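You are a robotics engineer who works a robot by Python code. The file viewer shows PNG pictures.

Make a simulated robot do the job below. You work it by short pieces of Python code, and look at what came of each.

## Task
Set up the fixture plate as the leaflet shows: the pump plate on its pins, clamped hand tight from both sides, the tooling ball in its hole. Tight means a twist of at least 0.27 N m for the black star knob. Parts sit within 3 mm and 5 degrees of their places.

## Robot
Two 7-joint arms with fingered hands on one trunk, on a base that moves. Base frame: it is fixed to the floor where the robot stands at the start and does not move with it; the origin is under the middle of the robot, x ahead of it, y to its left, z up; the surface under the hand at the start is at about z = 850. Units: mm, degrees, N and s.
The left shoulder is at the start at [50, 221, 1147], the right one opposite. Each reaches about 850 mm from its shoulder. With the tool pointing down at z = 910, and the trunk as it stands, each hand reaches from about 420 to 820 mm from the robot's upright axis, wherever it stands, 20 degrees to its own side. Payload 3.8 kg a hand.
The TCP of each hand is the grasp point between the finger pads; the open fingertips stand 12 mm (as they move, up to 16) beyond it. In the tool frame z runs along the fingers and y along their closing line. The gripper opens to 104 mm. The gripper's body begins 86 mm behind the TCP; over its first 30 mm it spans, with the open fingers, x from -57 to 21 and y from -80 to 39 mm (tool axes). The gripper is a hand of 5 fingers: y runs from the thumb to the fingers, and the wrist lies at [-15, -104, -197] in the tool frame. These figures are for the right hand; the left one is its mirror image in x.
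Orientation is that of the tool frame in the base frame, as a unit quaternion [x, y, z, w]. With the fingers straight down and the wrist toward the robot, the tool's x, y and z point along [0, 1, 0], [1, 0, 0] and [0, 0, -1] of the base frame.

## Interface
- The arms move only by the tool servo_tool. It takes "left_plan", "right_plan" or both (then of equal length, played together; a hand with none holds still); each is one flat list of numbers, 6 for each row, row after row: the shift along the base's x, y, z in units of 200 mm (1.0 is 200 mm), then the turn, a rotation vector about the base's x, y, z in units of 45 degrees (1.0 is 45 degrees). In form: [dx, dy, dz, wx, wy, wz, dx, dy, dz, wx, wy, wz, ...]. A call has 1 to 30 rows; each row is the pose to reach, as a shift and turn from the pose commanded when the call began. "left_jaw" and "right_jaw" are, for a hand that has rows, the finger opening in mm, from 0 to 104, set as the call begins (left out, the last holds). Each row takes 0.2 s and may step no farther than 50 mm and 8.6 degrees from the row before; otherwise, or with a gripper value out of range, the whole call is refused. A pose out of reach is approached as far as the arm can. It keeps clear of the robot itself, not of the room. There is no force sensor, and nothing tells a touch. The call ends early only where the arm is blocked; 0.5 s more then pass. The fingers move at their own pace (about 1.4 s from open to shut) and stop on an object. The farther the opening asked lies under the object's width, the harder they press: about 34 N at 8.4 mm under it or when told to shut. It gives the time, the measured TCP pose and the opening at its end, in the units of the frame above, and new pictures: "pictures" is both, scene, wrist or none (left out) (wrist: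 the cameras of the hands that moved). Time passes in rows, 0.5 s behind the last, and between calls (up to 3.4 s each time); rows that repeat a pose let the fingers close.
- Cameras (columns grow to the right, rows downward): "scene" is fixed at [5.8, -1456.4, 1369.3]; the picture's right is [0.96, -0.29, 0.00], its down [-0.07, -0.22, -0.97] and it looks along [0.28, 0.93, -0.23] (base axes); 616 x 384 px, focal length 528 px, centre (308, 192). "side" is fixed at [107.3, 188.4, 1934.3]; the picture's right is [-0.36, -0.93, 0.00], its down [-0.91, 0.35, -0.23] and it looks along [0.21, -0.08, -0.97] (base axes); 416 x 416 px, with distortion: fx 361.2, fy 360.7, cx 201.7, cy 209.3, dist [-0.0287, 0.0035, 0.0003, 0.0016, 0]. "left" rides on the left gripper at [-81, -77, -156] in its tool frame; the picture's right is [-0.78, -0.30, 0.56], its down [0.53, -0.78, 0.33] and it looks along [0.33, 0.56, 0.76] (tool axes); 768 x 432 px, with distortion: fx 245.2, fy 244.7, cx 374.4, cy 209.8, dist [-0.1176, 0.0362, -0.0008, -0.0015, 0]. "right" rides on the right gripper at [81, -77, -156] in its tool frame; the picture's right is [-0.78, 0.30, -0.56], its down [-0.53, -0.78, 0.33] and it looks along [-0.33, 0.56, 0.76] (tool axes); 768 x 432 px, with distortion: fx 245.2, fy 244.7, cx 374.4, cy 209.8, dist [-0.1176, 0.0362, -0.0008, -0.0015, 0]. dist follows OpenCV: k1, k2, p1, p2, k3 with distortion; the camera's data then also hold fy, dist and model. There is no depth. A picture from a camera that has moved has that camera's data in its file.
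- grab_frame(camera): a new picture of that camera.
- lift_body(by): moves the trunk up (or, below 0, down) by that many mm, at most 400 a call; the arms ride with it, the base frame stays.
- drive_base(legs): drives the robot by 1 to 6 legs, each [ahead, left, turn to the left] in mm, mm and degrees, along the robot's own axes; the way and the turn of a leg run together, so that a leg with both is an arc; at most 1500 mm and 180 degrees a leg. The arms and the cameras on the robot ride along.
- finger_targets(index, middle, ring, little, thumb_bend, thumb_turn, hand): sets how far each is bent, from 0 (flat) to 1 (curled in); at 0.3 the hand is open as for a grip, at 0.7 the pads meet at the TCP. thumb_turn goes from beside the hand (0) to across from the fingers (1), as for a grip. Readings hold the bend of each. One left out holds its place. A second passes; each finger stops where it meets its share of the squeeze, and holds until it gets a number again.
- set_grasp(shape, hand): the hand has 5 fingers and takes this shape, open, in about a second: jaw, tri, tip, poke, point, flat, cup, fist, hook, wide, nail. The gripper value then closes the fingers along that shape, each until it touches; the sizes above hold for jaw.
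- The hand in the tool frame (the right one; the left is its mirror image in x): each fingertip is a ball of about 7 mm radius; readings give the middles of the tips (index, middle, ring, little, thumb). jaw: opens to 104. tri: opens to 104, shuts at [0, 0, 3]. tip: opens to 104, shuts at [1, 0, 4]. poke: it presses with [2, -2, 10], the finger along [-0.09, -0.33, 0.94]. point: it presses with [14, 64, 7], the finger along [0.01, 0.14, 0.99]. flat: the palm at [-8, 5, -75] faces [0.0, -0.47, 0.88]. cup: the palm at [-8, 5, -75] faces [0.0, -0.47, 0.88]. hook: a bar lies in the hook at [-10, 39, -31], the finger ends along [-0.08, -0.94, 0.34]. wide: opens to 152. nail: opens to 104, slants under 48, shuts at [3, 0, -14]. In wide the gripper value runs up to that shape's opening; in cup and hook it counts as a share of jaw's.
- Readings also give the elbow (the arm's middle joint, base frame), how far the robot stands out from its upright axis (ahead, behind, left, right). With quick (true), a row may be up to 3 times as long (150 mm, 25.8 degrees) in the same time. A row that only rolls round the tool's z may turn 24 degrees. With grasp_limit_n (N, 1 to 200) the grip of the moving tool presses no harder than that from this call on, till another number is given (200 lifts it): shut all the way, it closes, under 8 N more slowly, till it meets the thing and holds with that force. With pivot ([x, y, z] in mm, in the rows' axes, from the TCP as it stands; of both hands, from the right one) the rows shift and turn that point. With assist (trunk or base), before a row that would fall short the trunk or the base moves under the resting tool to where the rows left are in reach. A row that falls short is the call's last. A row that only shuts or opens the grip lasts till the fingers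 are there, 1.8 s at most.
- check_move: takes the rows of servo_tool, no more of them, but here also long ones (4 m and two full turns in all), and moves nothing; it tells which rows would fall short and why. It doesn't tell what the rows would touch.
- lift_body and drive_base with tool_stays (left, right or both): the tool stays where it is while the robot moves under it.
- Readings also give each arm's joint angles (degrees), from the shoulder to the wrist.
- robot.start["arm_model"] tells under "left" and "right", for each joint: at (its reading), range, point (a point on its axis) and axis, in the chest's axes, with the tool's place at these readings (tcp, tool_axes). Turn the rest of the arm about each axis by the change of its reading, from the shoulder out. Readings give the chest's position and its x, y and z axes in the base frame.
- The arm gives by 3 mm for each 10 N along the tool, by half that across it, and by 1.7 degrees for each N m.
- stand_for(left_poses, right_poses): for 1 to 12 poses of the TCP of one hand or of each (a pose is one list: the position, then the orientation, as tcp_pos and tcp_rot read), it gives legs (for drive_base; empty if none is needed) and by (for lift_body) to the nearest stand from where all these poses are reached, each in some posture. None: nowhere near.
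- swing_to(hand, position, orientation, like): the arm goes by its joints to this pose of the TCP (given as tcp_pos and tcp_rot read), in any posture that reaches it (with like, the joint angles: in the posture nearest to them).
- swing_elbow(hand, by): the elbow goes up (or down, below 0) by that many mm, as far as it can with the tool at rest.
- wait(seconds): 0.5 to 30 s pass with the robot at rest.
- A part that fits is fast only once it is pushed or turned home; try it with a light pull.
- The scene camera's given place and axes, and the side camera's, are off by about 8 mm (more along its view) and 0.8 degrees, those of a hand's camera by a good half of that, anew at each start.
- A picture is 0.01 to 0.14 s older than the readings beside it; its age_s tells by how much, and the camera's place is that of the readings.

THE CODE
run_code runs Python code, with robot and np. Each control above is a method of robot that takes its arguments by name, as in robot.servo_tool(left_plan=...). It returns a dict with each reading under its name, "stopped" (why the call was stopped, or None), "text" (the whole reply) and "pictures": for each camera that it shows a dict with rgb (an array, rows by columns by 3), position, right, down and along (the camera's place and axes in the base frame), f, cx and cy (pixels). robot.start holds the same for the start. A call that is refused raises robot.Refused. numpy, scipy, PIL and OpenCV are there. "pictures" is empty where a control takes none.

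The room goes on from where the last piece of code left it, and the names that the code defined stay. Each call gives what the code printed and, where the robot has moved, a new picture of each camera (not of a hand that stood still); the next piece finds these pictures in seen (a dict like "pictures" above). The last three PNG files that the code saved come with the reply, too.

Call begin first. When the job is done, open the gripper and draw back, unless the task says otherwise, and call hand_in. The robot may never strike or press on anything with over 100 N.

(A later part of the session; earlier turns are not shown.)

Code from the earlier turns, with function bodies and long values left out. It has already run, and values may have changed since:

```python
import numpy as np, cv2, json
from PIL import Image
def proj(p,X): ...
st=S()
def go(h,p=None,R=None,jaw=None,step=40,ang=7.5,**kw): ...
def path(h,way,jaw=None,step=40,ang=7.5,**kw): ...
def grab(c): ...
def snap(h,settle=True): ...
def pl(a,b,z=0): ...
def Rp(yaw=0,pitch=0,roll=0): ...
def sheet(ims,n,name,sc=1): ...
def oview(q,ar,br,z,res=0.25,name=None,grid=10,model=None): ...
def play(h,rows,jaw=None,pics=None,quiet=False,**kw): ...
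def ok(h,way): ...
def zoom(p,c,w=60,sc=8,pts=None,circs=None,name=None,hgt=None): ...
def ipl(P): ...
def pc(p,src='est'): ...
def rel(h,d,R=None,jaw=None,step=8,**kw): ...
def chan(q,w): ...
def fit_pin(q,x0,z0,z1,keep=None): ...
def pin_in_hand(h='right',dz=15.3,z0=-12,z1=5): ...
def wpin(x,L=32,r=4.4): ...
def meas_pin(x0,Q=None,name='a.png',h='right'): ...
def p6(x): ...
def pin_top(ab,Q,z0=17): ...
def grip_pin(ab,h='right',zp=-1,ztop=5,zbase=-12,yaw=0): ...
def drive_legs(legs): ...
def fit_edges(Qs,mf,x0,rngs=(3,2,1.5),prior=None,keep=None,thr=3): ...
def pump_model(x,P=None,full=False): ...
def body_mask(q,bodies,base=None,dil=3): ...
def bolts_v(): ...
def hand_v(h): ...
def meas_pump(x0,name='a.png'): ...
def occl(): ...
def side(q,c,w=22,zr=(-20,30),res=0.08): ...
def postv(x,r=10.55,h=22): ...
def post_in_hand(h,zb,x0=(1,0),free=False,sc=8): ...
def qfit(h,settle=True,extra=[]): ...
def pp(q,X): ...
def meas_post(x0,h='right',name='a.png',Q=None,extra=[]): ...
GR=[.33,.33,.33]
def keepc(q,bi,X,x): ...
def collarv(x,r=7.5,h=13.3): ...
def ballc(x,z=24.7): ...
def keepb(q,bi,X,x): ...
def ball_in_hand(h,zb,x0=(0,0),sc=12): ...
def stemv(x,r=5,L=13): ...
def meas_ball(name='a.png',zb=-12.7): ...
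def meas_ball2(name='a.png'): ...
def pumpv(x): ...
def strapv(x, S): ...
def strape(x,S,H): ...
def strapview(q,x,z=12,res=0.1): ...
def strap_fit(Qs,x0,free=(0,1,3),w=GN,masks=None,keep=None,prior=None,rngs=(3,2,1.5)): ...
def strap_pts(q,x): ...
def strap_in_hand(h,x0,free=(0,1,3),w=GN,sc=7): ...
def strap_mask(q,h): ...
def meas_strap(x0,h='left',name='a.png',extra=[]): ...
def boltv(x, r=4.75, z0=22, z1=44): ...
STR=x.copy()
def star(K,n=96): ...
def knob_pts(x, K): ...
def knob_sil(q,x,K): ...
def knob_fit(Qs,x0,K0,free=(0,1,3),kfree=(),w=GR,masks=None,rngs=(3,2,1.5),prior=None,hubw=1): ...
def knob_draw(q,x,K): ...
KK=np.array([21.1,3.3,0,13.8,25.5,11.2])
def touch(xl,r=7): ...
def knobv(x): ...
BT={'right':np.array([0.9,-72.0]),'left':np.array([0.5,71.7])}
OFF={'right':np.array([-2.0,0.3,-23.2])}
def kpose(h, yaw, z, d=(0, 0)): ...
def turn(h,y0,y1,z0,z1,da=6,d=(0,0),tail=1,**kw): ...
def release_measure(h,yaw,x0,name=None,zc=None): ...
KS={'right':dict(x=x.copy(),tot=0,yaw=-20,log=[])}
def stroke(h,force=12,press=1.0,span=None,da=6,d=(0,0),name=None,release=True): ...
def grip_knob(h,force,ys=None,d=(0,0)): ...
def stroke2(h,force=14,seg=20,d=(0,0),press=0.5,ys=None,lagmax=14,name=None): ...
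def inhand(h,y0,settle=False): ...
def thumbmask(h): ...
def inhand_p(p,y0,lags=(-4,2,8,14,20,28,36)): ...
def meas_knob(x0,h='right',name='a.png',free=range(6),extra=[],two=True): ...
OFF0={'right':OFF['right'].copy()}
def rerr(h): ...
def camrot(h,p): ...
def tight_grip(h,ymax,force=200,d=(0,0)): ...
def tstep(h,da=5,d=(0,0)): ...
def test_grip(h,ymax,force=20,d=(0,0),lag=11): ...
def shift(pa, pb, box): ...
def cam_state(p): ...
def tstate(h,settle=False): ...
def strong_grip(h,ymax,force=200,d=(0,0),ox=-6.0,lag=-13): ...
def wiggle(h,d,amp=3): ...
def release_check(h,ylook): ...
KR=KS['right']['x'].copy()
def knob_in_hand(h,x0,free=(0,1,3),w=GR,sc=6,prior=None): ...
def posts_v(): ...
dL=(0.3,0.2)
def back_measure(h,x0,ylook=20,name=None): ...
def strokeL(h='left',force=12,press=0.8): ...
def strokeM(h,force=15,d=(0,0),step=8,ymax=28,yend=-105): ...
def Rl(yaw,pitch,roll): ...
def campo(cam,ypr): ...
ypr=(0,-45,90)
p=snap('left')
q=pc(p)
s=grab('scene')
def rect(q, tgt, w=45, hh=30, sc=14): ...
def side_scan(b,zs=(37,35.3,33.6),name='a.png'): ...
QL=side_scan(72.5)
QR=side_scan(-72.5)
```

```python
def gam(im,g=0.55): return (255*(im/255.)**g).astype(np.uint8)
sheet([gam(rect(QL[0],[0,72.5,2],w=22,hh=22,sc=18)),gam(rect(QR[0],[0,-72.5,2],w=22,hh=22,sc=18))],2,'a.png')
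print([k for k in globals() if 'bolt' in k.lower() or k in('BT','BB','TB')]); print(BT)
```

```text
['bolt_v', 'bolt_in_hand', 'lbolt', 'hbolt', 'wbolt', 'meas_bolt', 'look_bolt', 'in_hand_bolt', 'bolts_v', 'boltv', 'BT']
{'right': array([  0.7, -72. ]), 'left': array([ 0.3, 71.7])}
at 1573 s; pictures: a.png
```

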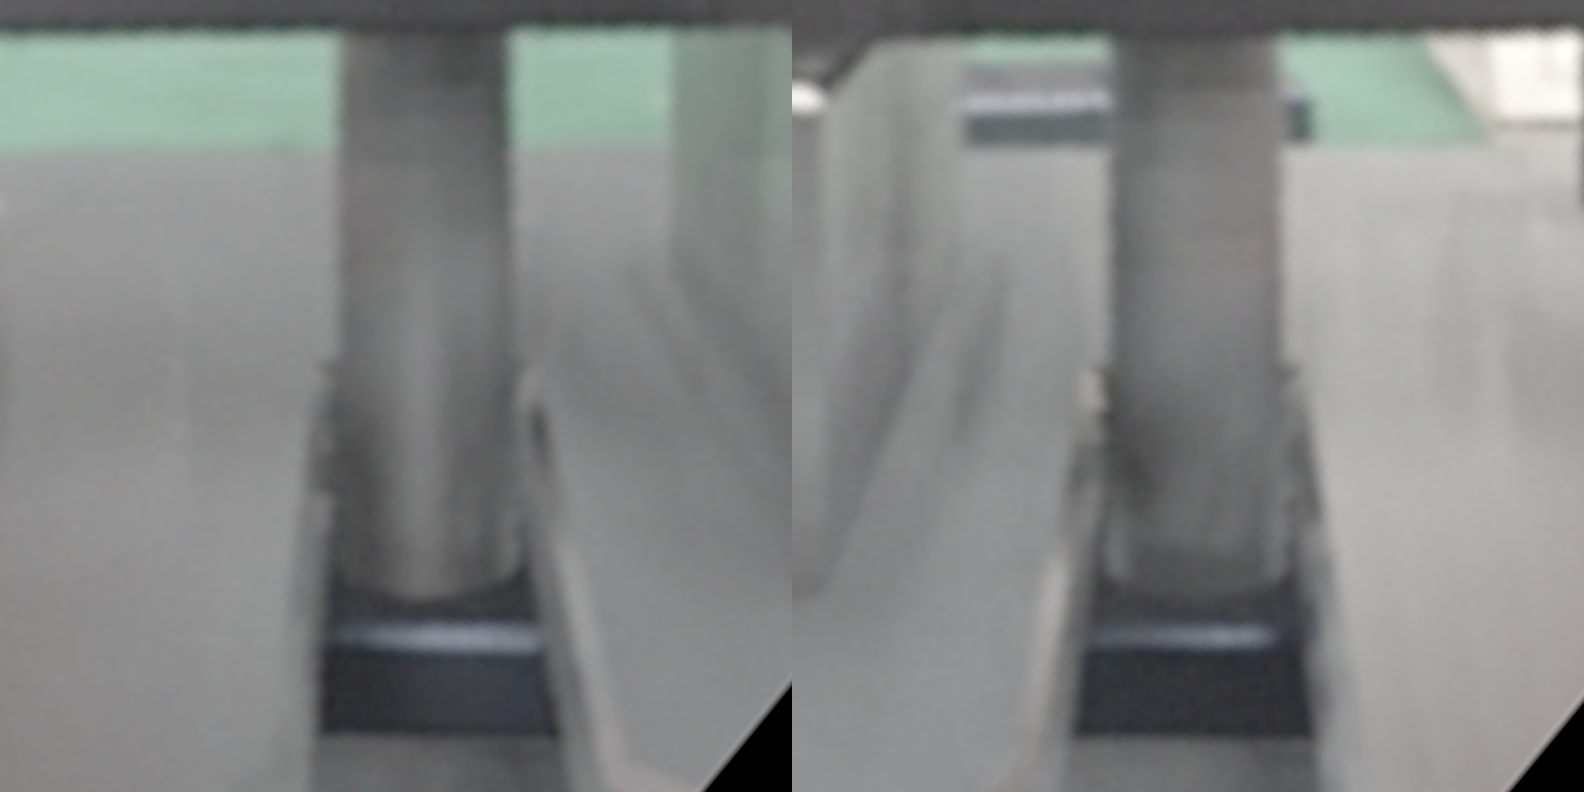

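```python
way=[campo([-115,-72.5,70],ypr),campo([-115,72,130],ypr),(pl(0,72,230),Rp(20)),(pl(2.7,71.8,130),Rp(20))]
if ok('left',way): path('left',way,step=25,ang=7)
way=[(pl(130,-40,170),Rp(70,0,25)),(pl(150,-30,68),Rp(70,0,25))]
if ok('right',way): path('right',way,step=25)
print(st.last['left_joint angles'],st.last['right_joint angles'])
```

```text
left t=1580 pos [ 332.7  247.6 1014.3] err [ 0.2 -1.1  2.5] rot err [-0.2  0.1 -0.1] open 65.4 stopped None
right t=1583 pos [495.7 172.5 951.2] err [ 0.9 -0.6  1.4] rot err [-0.1  0.2 -0.1] open 26.4 stopped None
[113.5, 36.7, -95.1, 117.2, 66.7, -94.2, 98.9] [76.3, 27.1, -60.6, 61.2, 114.0, -58.8, -51.1]
at 1583 s; pictures: scene, right, left, side
```

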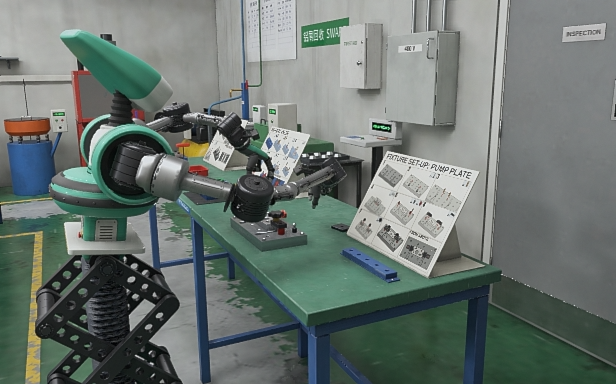

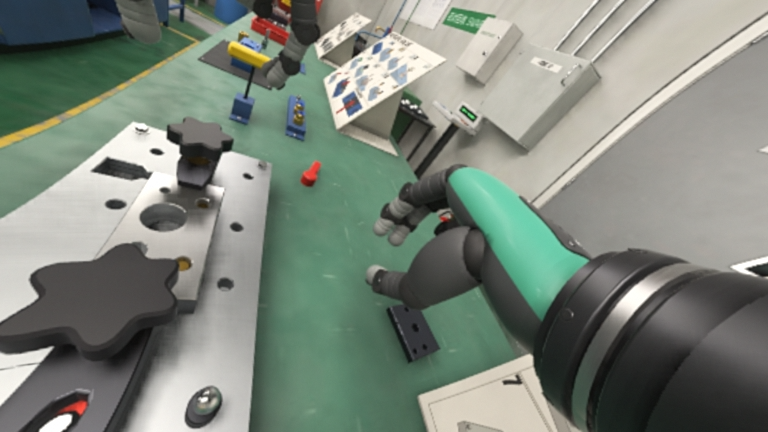

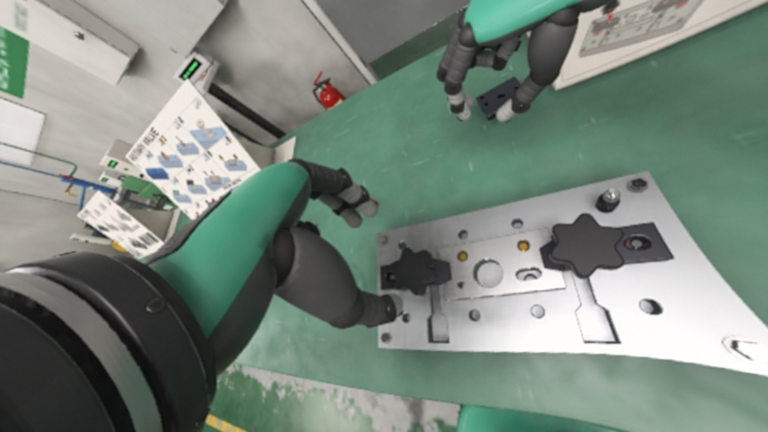

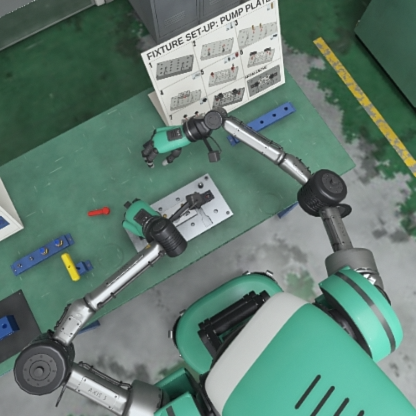

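```python
h='left'; S=KS[h]; S['x'][2]=35.2; OFF[h]=OFF0[h].copy(); S['yaw']=20
go(h,*kpose(h,20,S['x'][2]+25),step=10,quiet=True); go(h,*kpose(h,20,S['x'][2]),step=5,quiet=True)
xn,Q,ims=meas_knob(S['x'],h=h); S['x']=xn; S['x'][2]=35.2
im,w0,y=test_grip('left',-10,force=20,d=dL)
for i in range(8):
    im,w,y=tstep('left',-3,dL)
    if w-w0<-0.45 or abs(st.last['left_fingertips'][4][0])>4.5: break
```

```text
knob [-0.88 72.57 35.3  12.91  1.09 -0.16] 0.23 tcp [ 3.28 72.79 56.36] cmd [ 2.7  71.83 58.  ] open 65.4
yaw -28.1 knob 13.4 (-0.0,71.1) lag 11.4 at [-2.1  4.6] err [-0.1 -1.6  0.4] rot [ 0.14 -0.14  0.23] open 34.6 [ -9.   24.4   9.9  20.    0.  -27. ]
yaw -28.1 knob 14.5 (0.3,71.1) lag 12.5 at [-1.8  4.6] err [-0.2 -1.5  0.6] rot [ 0.26 -0.19  0.27] open 32.7 [-10.1  22.3   8.4  21.   -0.3 -25.7]
yaw -25.1 knob 16.7 (0.4,71.4) lag 12.2 at [-2.   4.5] err [-0.1 -1.2  0.9] rot [ 0.17  0.05 -0.3 ] open 32.7 [-10.1  22.3   8.4  21.   -0.3 -25.7]
at 1594 s; pictures: scene, left, side, a.png
```

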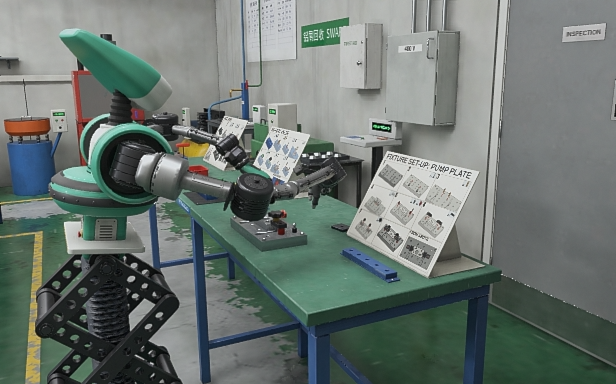

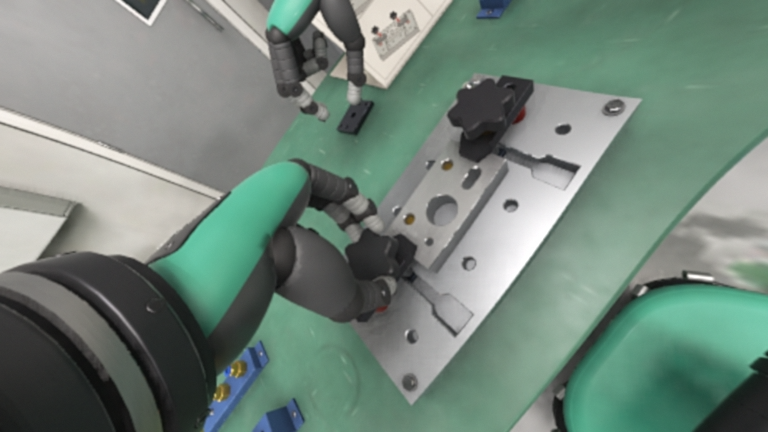

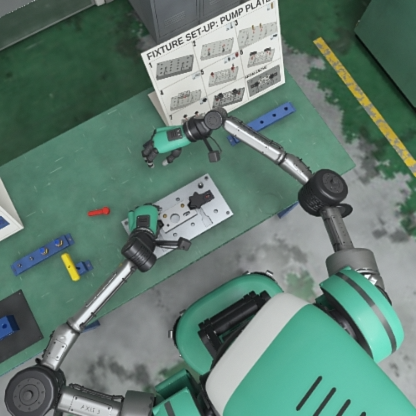

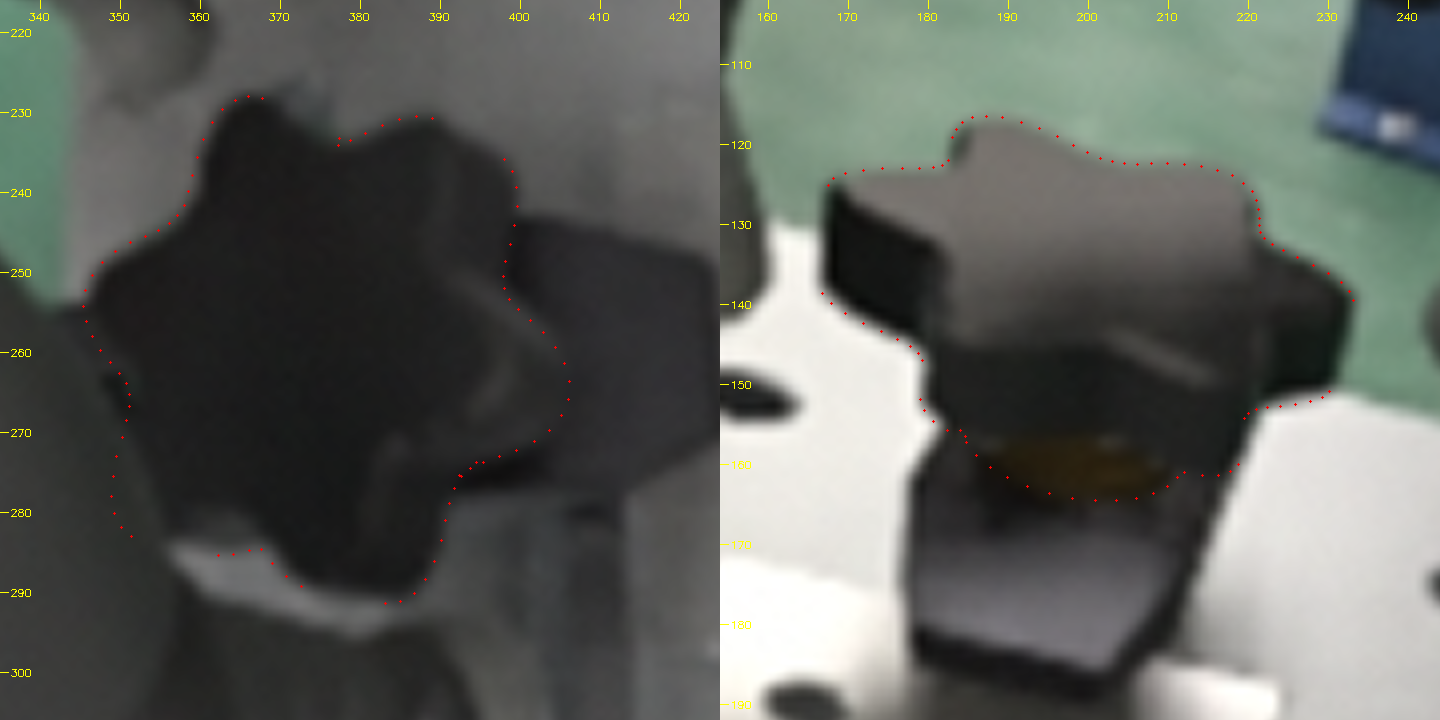

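```python
for i in range(6):
    im,w,y=tstep('left',-3,dL)
    if w<-0.6 or abs(st.last['left_fingertips'][4][0])>3.5 or y[3]+30<6 or S['xk'][3]%60>30: break
```

```text
yaw -22.1 knob 19.8 (-0.2,71.1) lag 12.2 at [-1.9  4.5] err [-0.4 -1.4  0.3] rot [ 0.58 -0.18 -0.28] open 32.7 [-10.1  22.3   8.4  21.   -0.3 -25.7]
yaw -19.1 knob 22.9 (0.4,71.7) lag 12.5 at [-1.9  4.6] err [ 0.3 -0.8  0.2] rot [ 0.6  -0.13 -0.18] open 32.7 [-10.1  22.3   8.4  21.   -0.3 -25.7]
yaw -16.1 knob 25.0 (0.1,71.8) lag 11.4 at [-1.7  5.2] err [-0.4 -1.2  0.2] rot [ 0.59 -0.26 -0.13] open 31.2 [ -8.8  21.7   9.   21.5   1.5 -25.2]
yaw -13.1 knob 25.8 (0.1,72.3) lag 9.8 at [-1.6  5.7] err [-0.8 -1.5  0.6] rot [ 0.54 -0.14 -0.46] open 30.0 [ -8.8  21.7   9.4  20.9   2.5 -24.9]
yaw -10.1 knob 26.0 (0.5,72.4) lag 6.8 at [-1.6  6.6] err [-0.3 -2.   0.2] rot [ 0.42 -0.2  -0.44] open 29.6 [ -8.8  21.2   9.4  20.9   2.8 -25.2]
yaw -7.1 knob 28.3 (0.7,72.4) lag 6.5 at [-1.6  6.6] err [-0.1 -2.1  0.4] rot [ 0.41 -0.13 -0.8 ] open 29.2 [ -8.8  21.2   9.4  20.9   2.8 -25.2]
at 1599 s; pictures: scene, left, side
```

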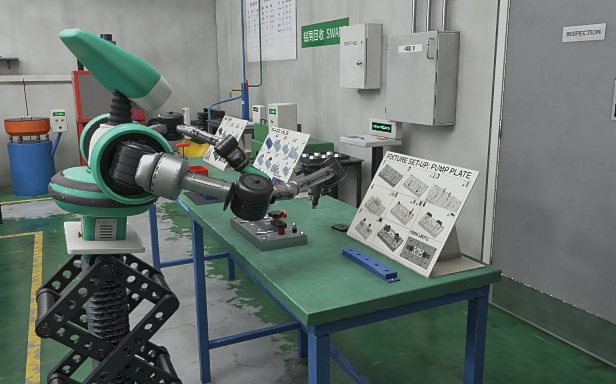

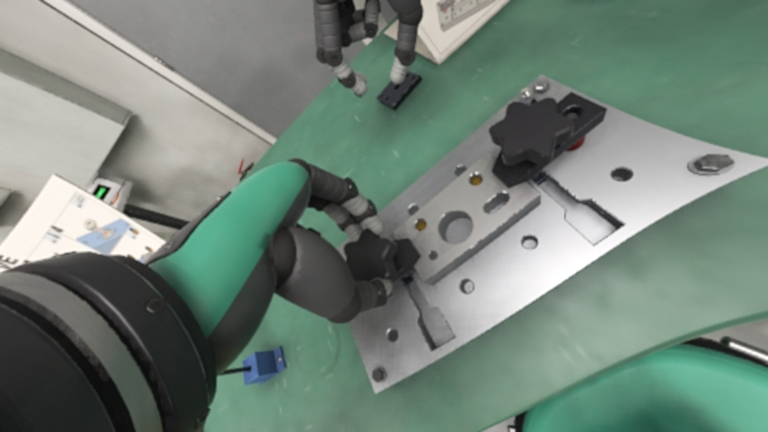

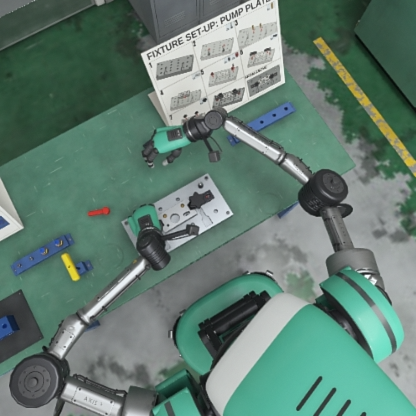

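```python
im,w,y=tstep('left',12,dL)
im,w,y=tstep('left',9,dL)
Q=release_check('left',20); S['x'][2]=35.2
im,w0,y=strong_grip('left',35,d=dL)
for i in range(10):
    im,w,y=tstep('left',3 if i<2 else 1.5,dL)
    if w>1.05 or st.last['left_fingertips'][4][0]<-3.8: break
```

```text
yaw -19.1 knob 27.7 (-0.5,70.8) lag 17.1 at [-2.1  3.5] err [ 0.  -0.8  0.2] rot [ 0.47 -0.29  0.01] open 29.0 [ -8.3  21.9   8.2  20.4  -4.1 -24.4]
yaw -28.1 knob 20.4 (-1.2,70.4) lag 18.7 at [-2.6  3.2] err [-0.4 -1.3  0.6] rot [ 0.43 -0.51 -0.05] open 30.0 [ -8.3  21.9   8.8  18.8  -2.9 -25.4]
spring-back [-0.   -0.01 -0.05] -> -0.03 Nm [-0.1 -0.1 -0.4]
knob [ -0.31  72.15  35.26 -41.78   0.42   0.46] 0.22 tcp [ 3.07 72.24 57.48] cmd [ 2.7  71.83 58.  ] open 65.1
lobe mod 60 18.221634432634758
strap [-0.82 72.47 22.   -0.55  0.    0.  ] 0.1610250083915327
yaw 1.2 knob 18.2 (0.2,71.0) lag -13.0 at [-0.8 -6.1] err [ 0.  -0.7 -0.2] rot [0.34 0.04 0.1 ] open 32.8 [ -9.5  23.5   9.1  22.6  -0.1 -25. ]
yaw 1.2 knob 17.9 (2.2,71.4) lag -13.2 at [ 1.6 -5.6] err [-0.5 -1.   0.1] rot [0.42 0.03 0.08] open 23.9 [-11.   21.7  10.2  17.3   0.2 -21.4]
yaw -1.8 knob 15.5 (2.4,71.4) lag -12.6 at [ 1.7 -5.9] err [-0.4 -0.7  0.1] rot [0.39 0.28 0.17] open 23.0 [-11.1  22.8  10.8  16.4  -0.7 -20.9]
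yaw -4.8 knob 12.6 (2.4,70.9) lag -13.0 at [ 1.5 -6.2] err [-0.5 -1.   0.5] rot [0.39 0.23 0.63] open 22.9 [-11.1  22.1   9.3  15.2  -0.7 -20.9]
yaw -6.3 knob 12.5 (2.3,71.0) lag -11.7 at [ 1.6 -6.8] err [-0.6 -0.1  0.4] rot [ 0.27 -0.04  0.56] open 23.3 [-10.2  21.4   9.3  15.2  -2.8 -20.6]
yaw -7.8 knob 12.3 (2.2,71.0) lag -10.1 at [ 1.6 -6.9] err [-0.8 -0.1  0.5] rot [0.74 0.16 0.69] open 23.3 [-10.   23.4  10.1  17.4  -1.8 -21.5]
yaw -9.3 knob 11.9 (1.9,70.5) lag -8.9 at [ 1.8 -7.2] err [-1.4 -0.3  0.7] rot [ 0.6  -0.34  0.39] open 23.3 [-10.   23.4  10.2  15.8  -2.6 -20. ]
yaw -10.8 knob 10.7 (2.0,70.6) lag -8.6 at [ 2.1 -6.3] err [-1.5 -0.9  0.6] rot [ 0.73 -0.12  0.41] open 23.5 [ -8.   22.8  10.6  15.6  -2.6 -20. ]
yaw -12.3 knob 9.4 (2.4,71.1) lag -9.2 at [ 1.5 -8. ] err [-0.3  1.1  0.7] rot [ 0.77 -0.09  1.26] open 23.1 [ -8.   22.8  10.1  16.1  -2.6 -20. ]
at 1619 s; pictures: scene, left, side, a.png
```

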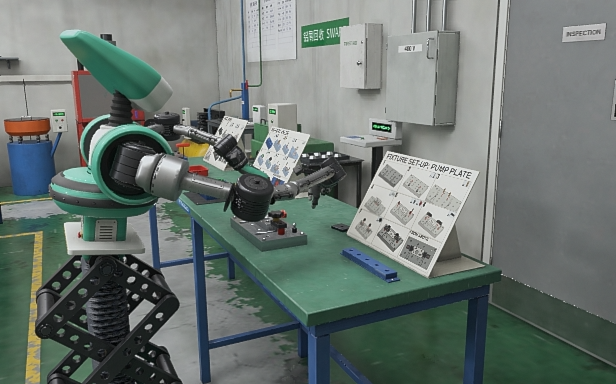

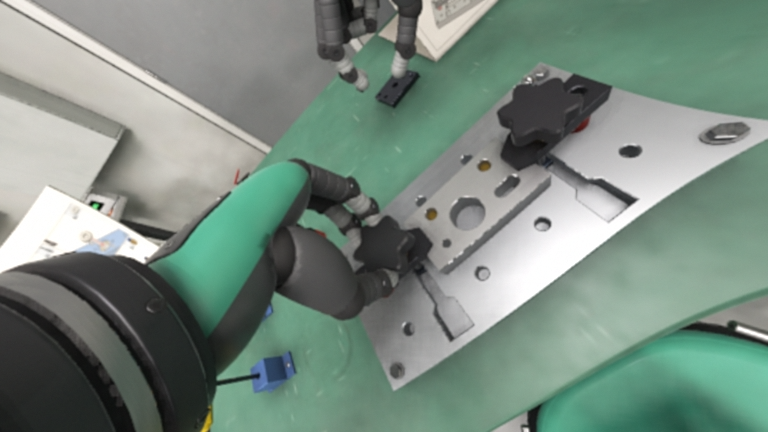

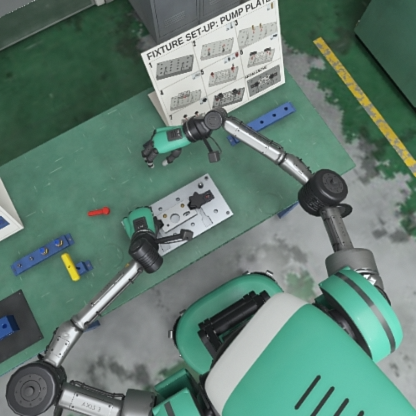

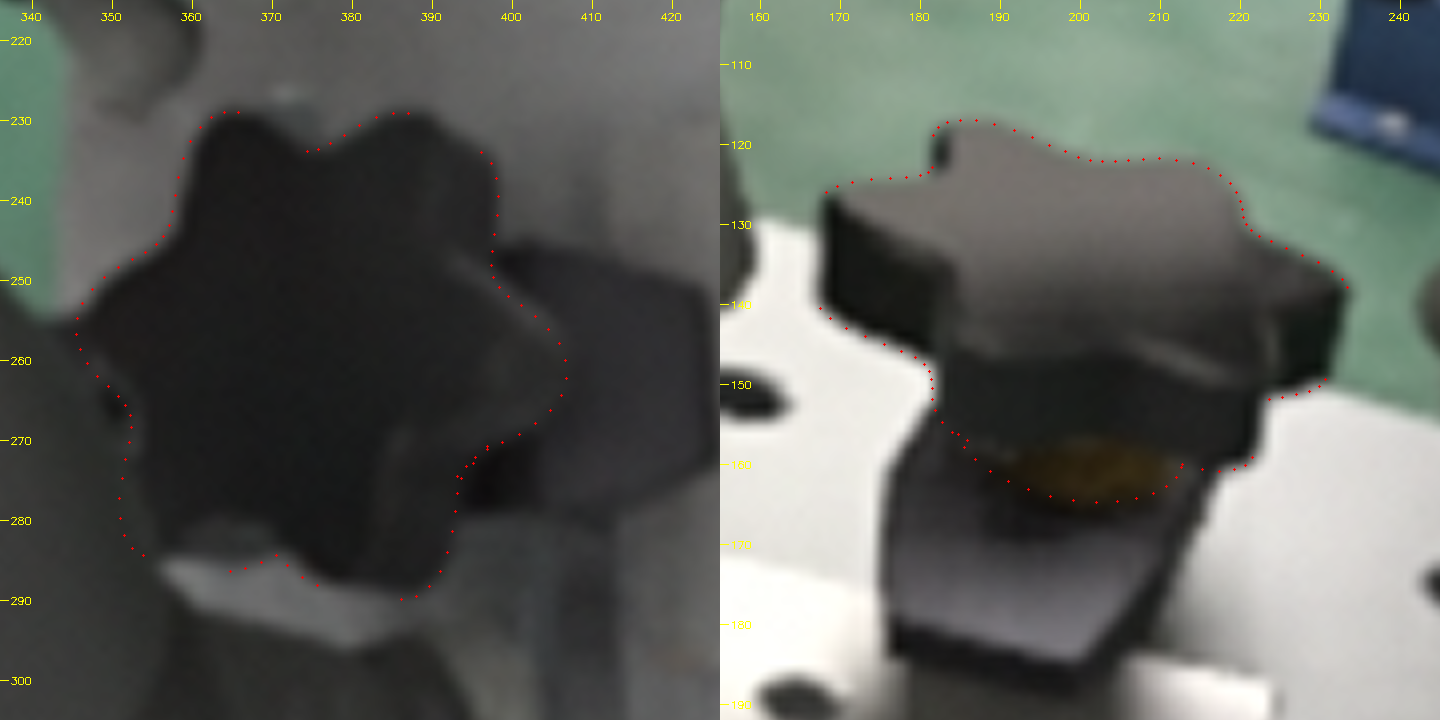

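```python
im,w,y=tstep('left',1.0,dL)
Q=release_check('left',20)
```

```text
yaw -13.3 knob 9.5 (2.7,71.1) lag -7.9 at [ 1.9 -6.4] err [-0.8 -0.4  0.8] rot [ 0.74 -0.24  0.97] open 23.6 [ -6.8  22.5  11.4  15.8  -2.6 -21.2]
spring-back [-0.01  0.04  0.89] -> 0.52 Nm [-0.5  0.1  0.2]
knob [-0.92 72.31 35.45 14.31  1.13  0.41] 0.25 tcp [ 2.97 71.3  56.79] cmd [ 2.7  71.83 58.  ] open 65.1
lobe mod 60 14.310598761991942
strap [ 0.41 72.53 21.95  1.18  0.    0.  ] 0.1586290021695159
at 1625 s; pictures: scene, left, side, a.png
```

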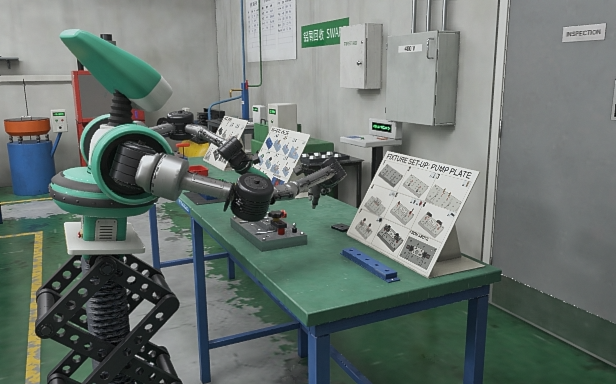

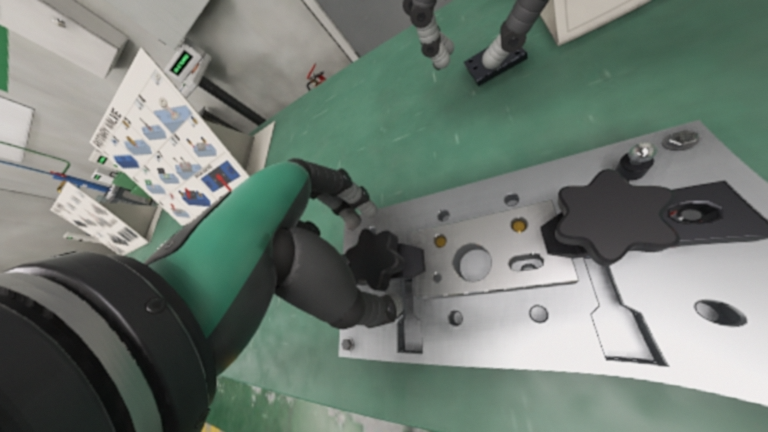

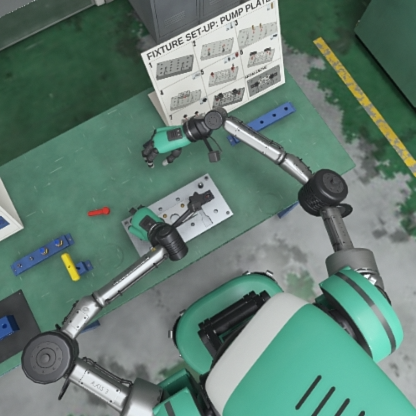

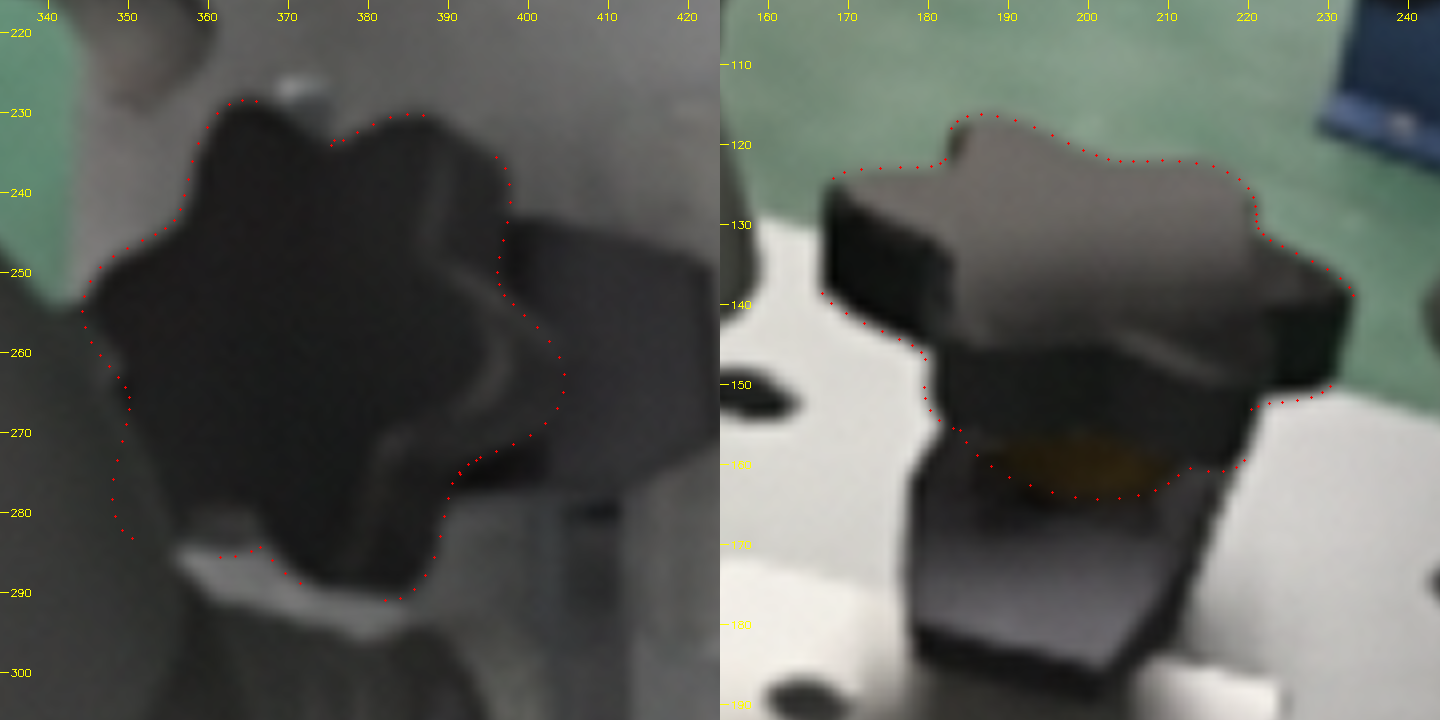

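```python
KL=S['x'].copy(); STL=np.array([0.41,72.53,21.95,1.18,0,0])
rel('left',[0,0,70],step=8)
```

```text
left t=1627 pos [ 332.2  247.7 1010.2] err [-0.3 -1.1  0.4] rot err [-0.  -0.3 -0.1] open 65.1 stopped None
at 1627 s; pictures: scene, left, side
```

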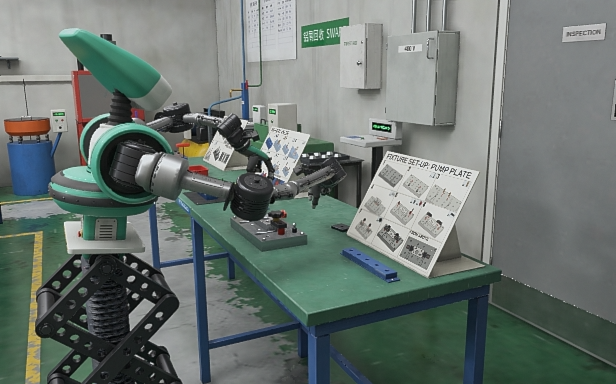

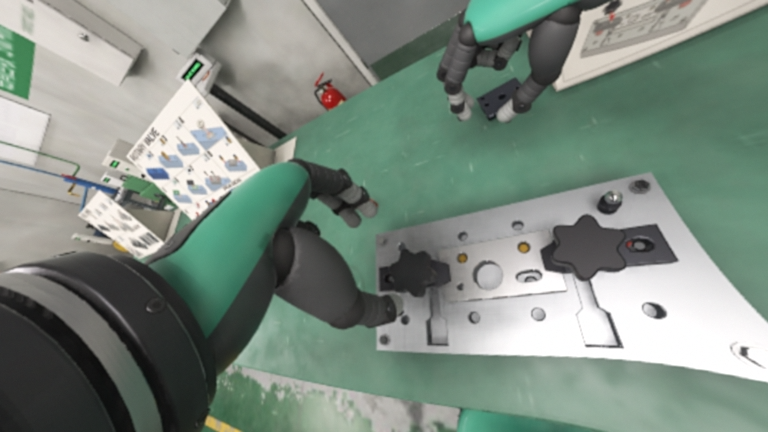

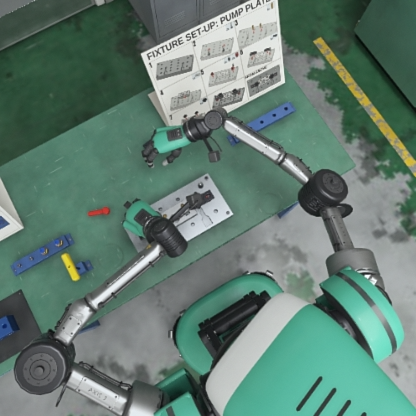

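```python
xb,Q,ims=meas_ball2(name='a.png')
Q=[qfit('right',False,posts_v()+knobv(KL)),qfit('left',False,posts_v()+knobv(KL))]
for q in Q: q['mask']=body_mask(q,posts_v()+knobv(KL)+[hand_v('left' if q['h']=='right' else 'right')],dil=2)
xp,res=fit_edges(Q,lambda x:pump_model(np.r_[x,0,0]),[0,0,22,0]); print('pump',xp,res)
for ST,K in((STL,KL),(STR,KR)):
    xs,res=strap_fit(Q,ST,free=(0,1,2,3),w=GR,masks=[body_mask(q,knobv(K),dil=1) for q in Q]); print('strap',xs,round(res,2))
x,K_,res=knob_fit(Q[1:],np.r_[KR[:3],41.4,2,0],KK,free=(0,1,3),hubw=0,prior=[.02,.02,.02]); print('right knob',x,res)
oview(Q[1],(-90,90),(-150,150),22,res=0.22,name='b.png',grid=0)
```

```text
ball [  45.41 -109.84    1.62] 0.55
pump [-0.54  0.55 19.94  0.67] 0.3354901424494954
strap [ 0.25 72.75 21.71  1.47  0.    0.  ] 0.14
strap [  0.82 -69.56  23.41 179.75   0.     0.  ] 0.15
right knob [ -0.24 -71.6   34.68  42.34   2.     0.  ] 0.21627499202470674
at 1628 s; pictures: scene, side, a.png, b.png
```

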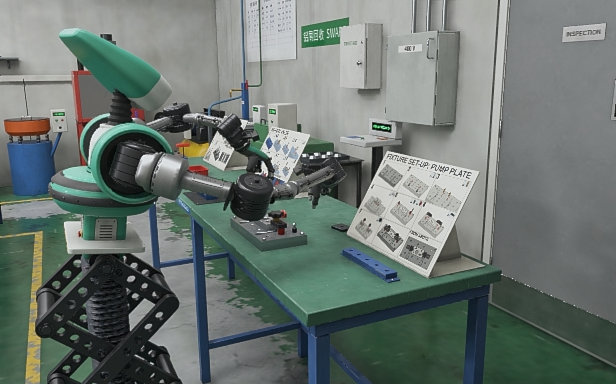

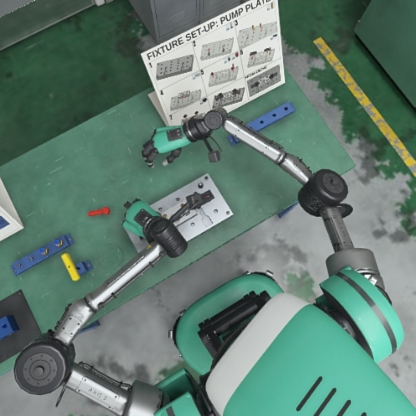

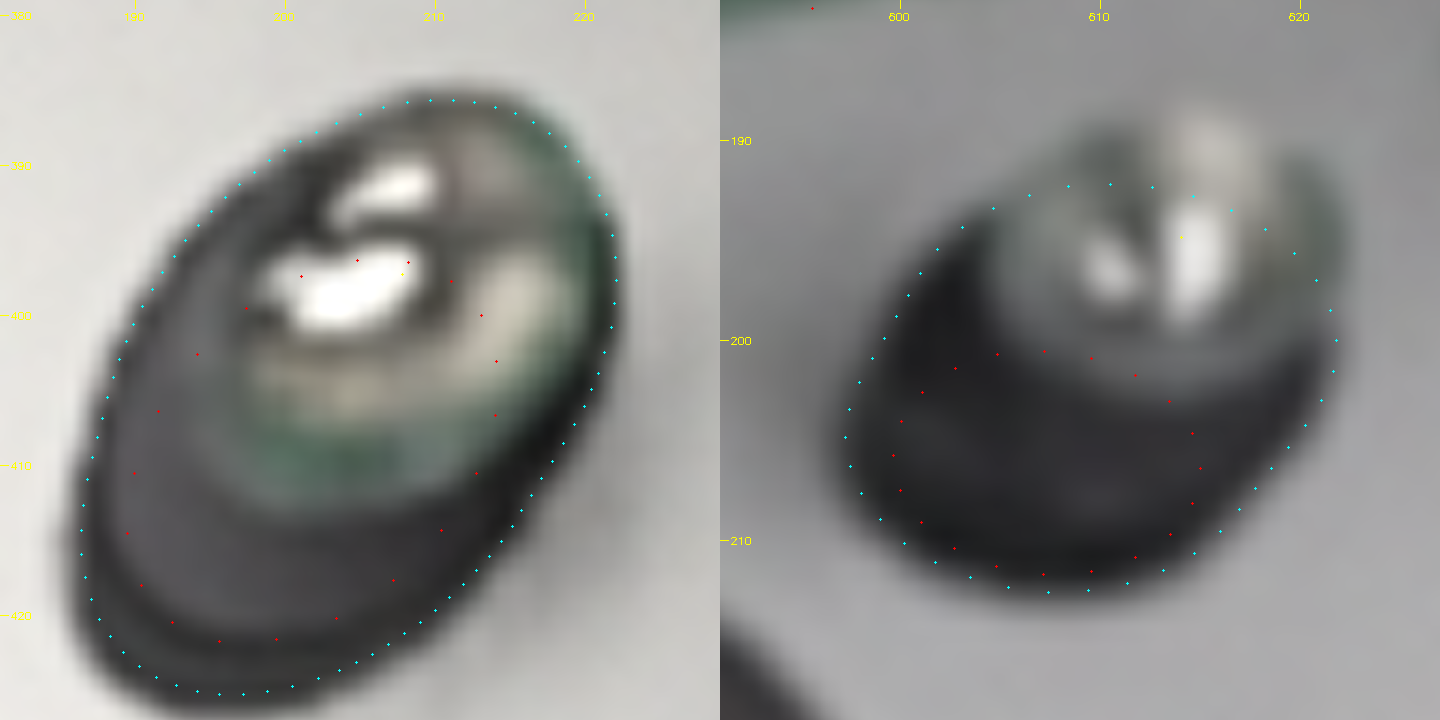

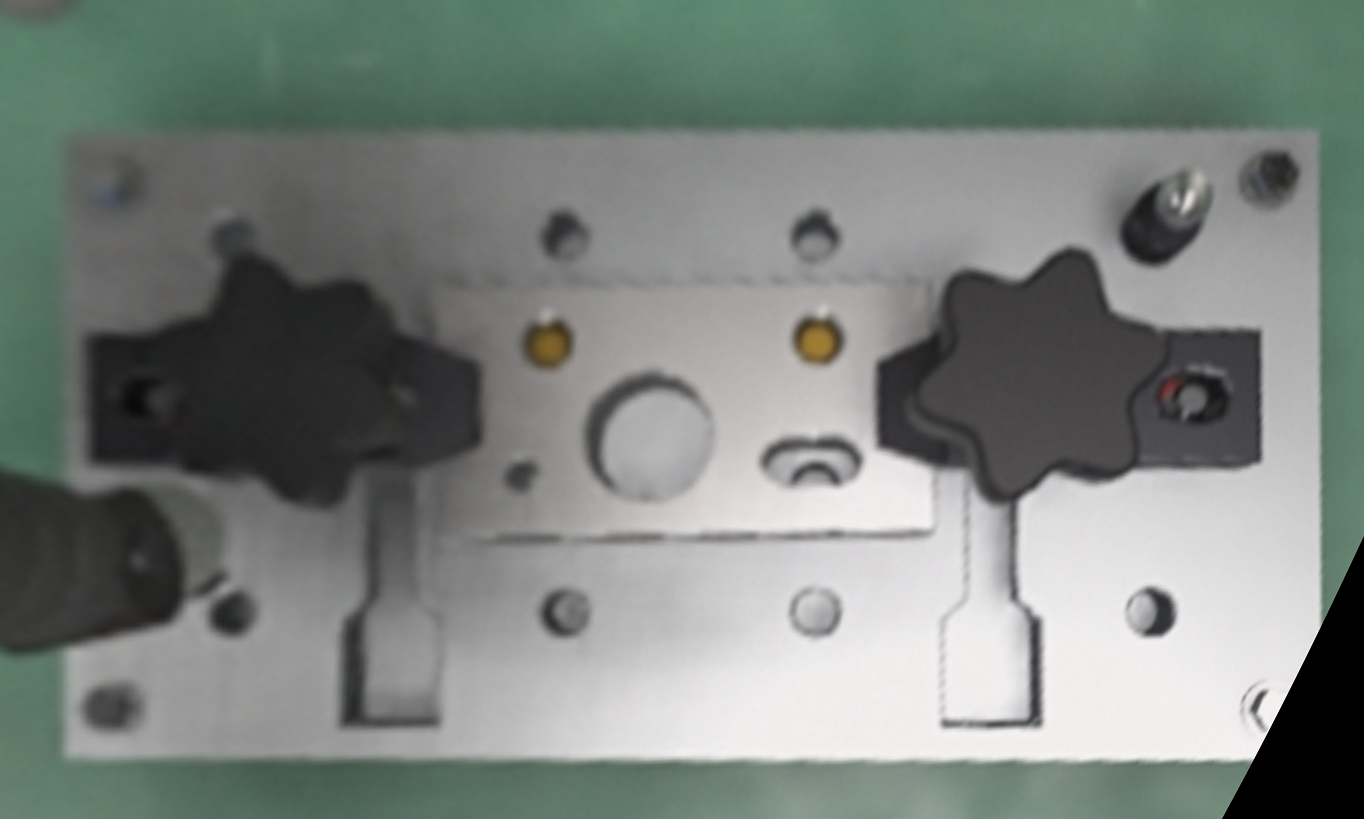

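```python
way=[(pl(130,-40,170),Rp(70,0,25)),(pl(0,-260,210),Rp(20,0,10))]
if ok('right',way): path('right',way,step=30)
hold_=play('right',[st.cmd['right']]*5,jaw=80,quiet=True)
way=[(pl(0,72,220),Rp(20)),(pl(-20,200,230),Rp(-10))]
if ok('left',way): path('left',way,step=30,jaw=80)
robot.wait(seconds=3)
s1=grab('side'); c1=grab('scene'); P0=robot.start['pictures']; print(P0.keys())
sheet([P0['side']['rgb'],s1['rgb']],2,'a.png',sc=2.2)
sheet([P0['scene']['rgb'][100:330,160:520],c1['rgb'][100:330,160:520]],2,'b.png',sc=2.6)
```

```text
right t=1631 pos [ 387.8  -80.5 1090.5] err [ 2.3 -1.7 -1.3] rot err [-0.3 -0.2 -0.2] open 26.4 stopped None
left t=1635 pos [ 289.5  372.2 1113.3] err [0.9 0.9 1.5] rot err [-0.  -0.2 -0.1] open 79.1 stopped None
dict_keys(['scene', 'right', 'left', 'side'])
at 1638 s; pictures: scene, right, left, side, a.png, b.png
```

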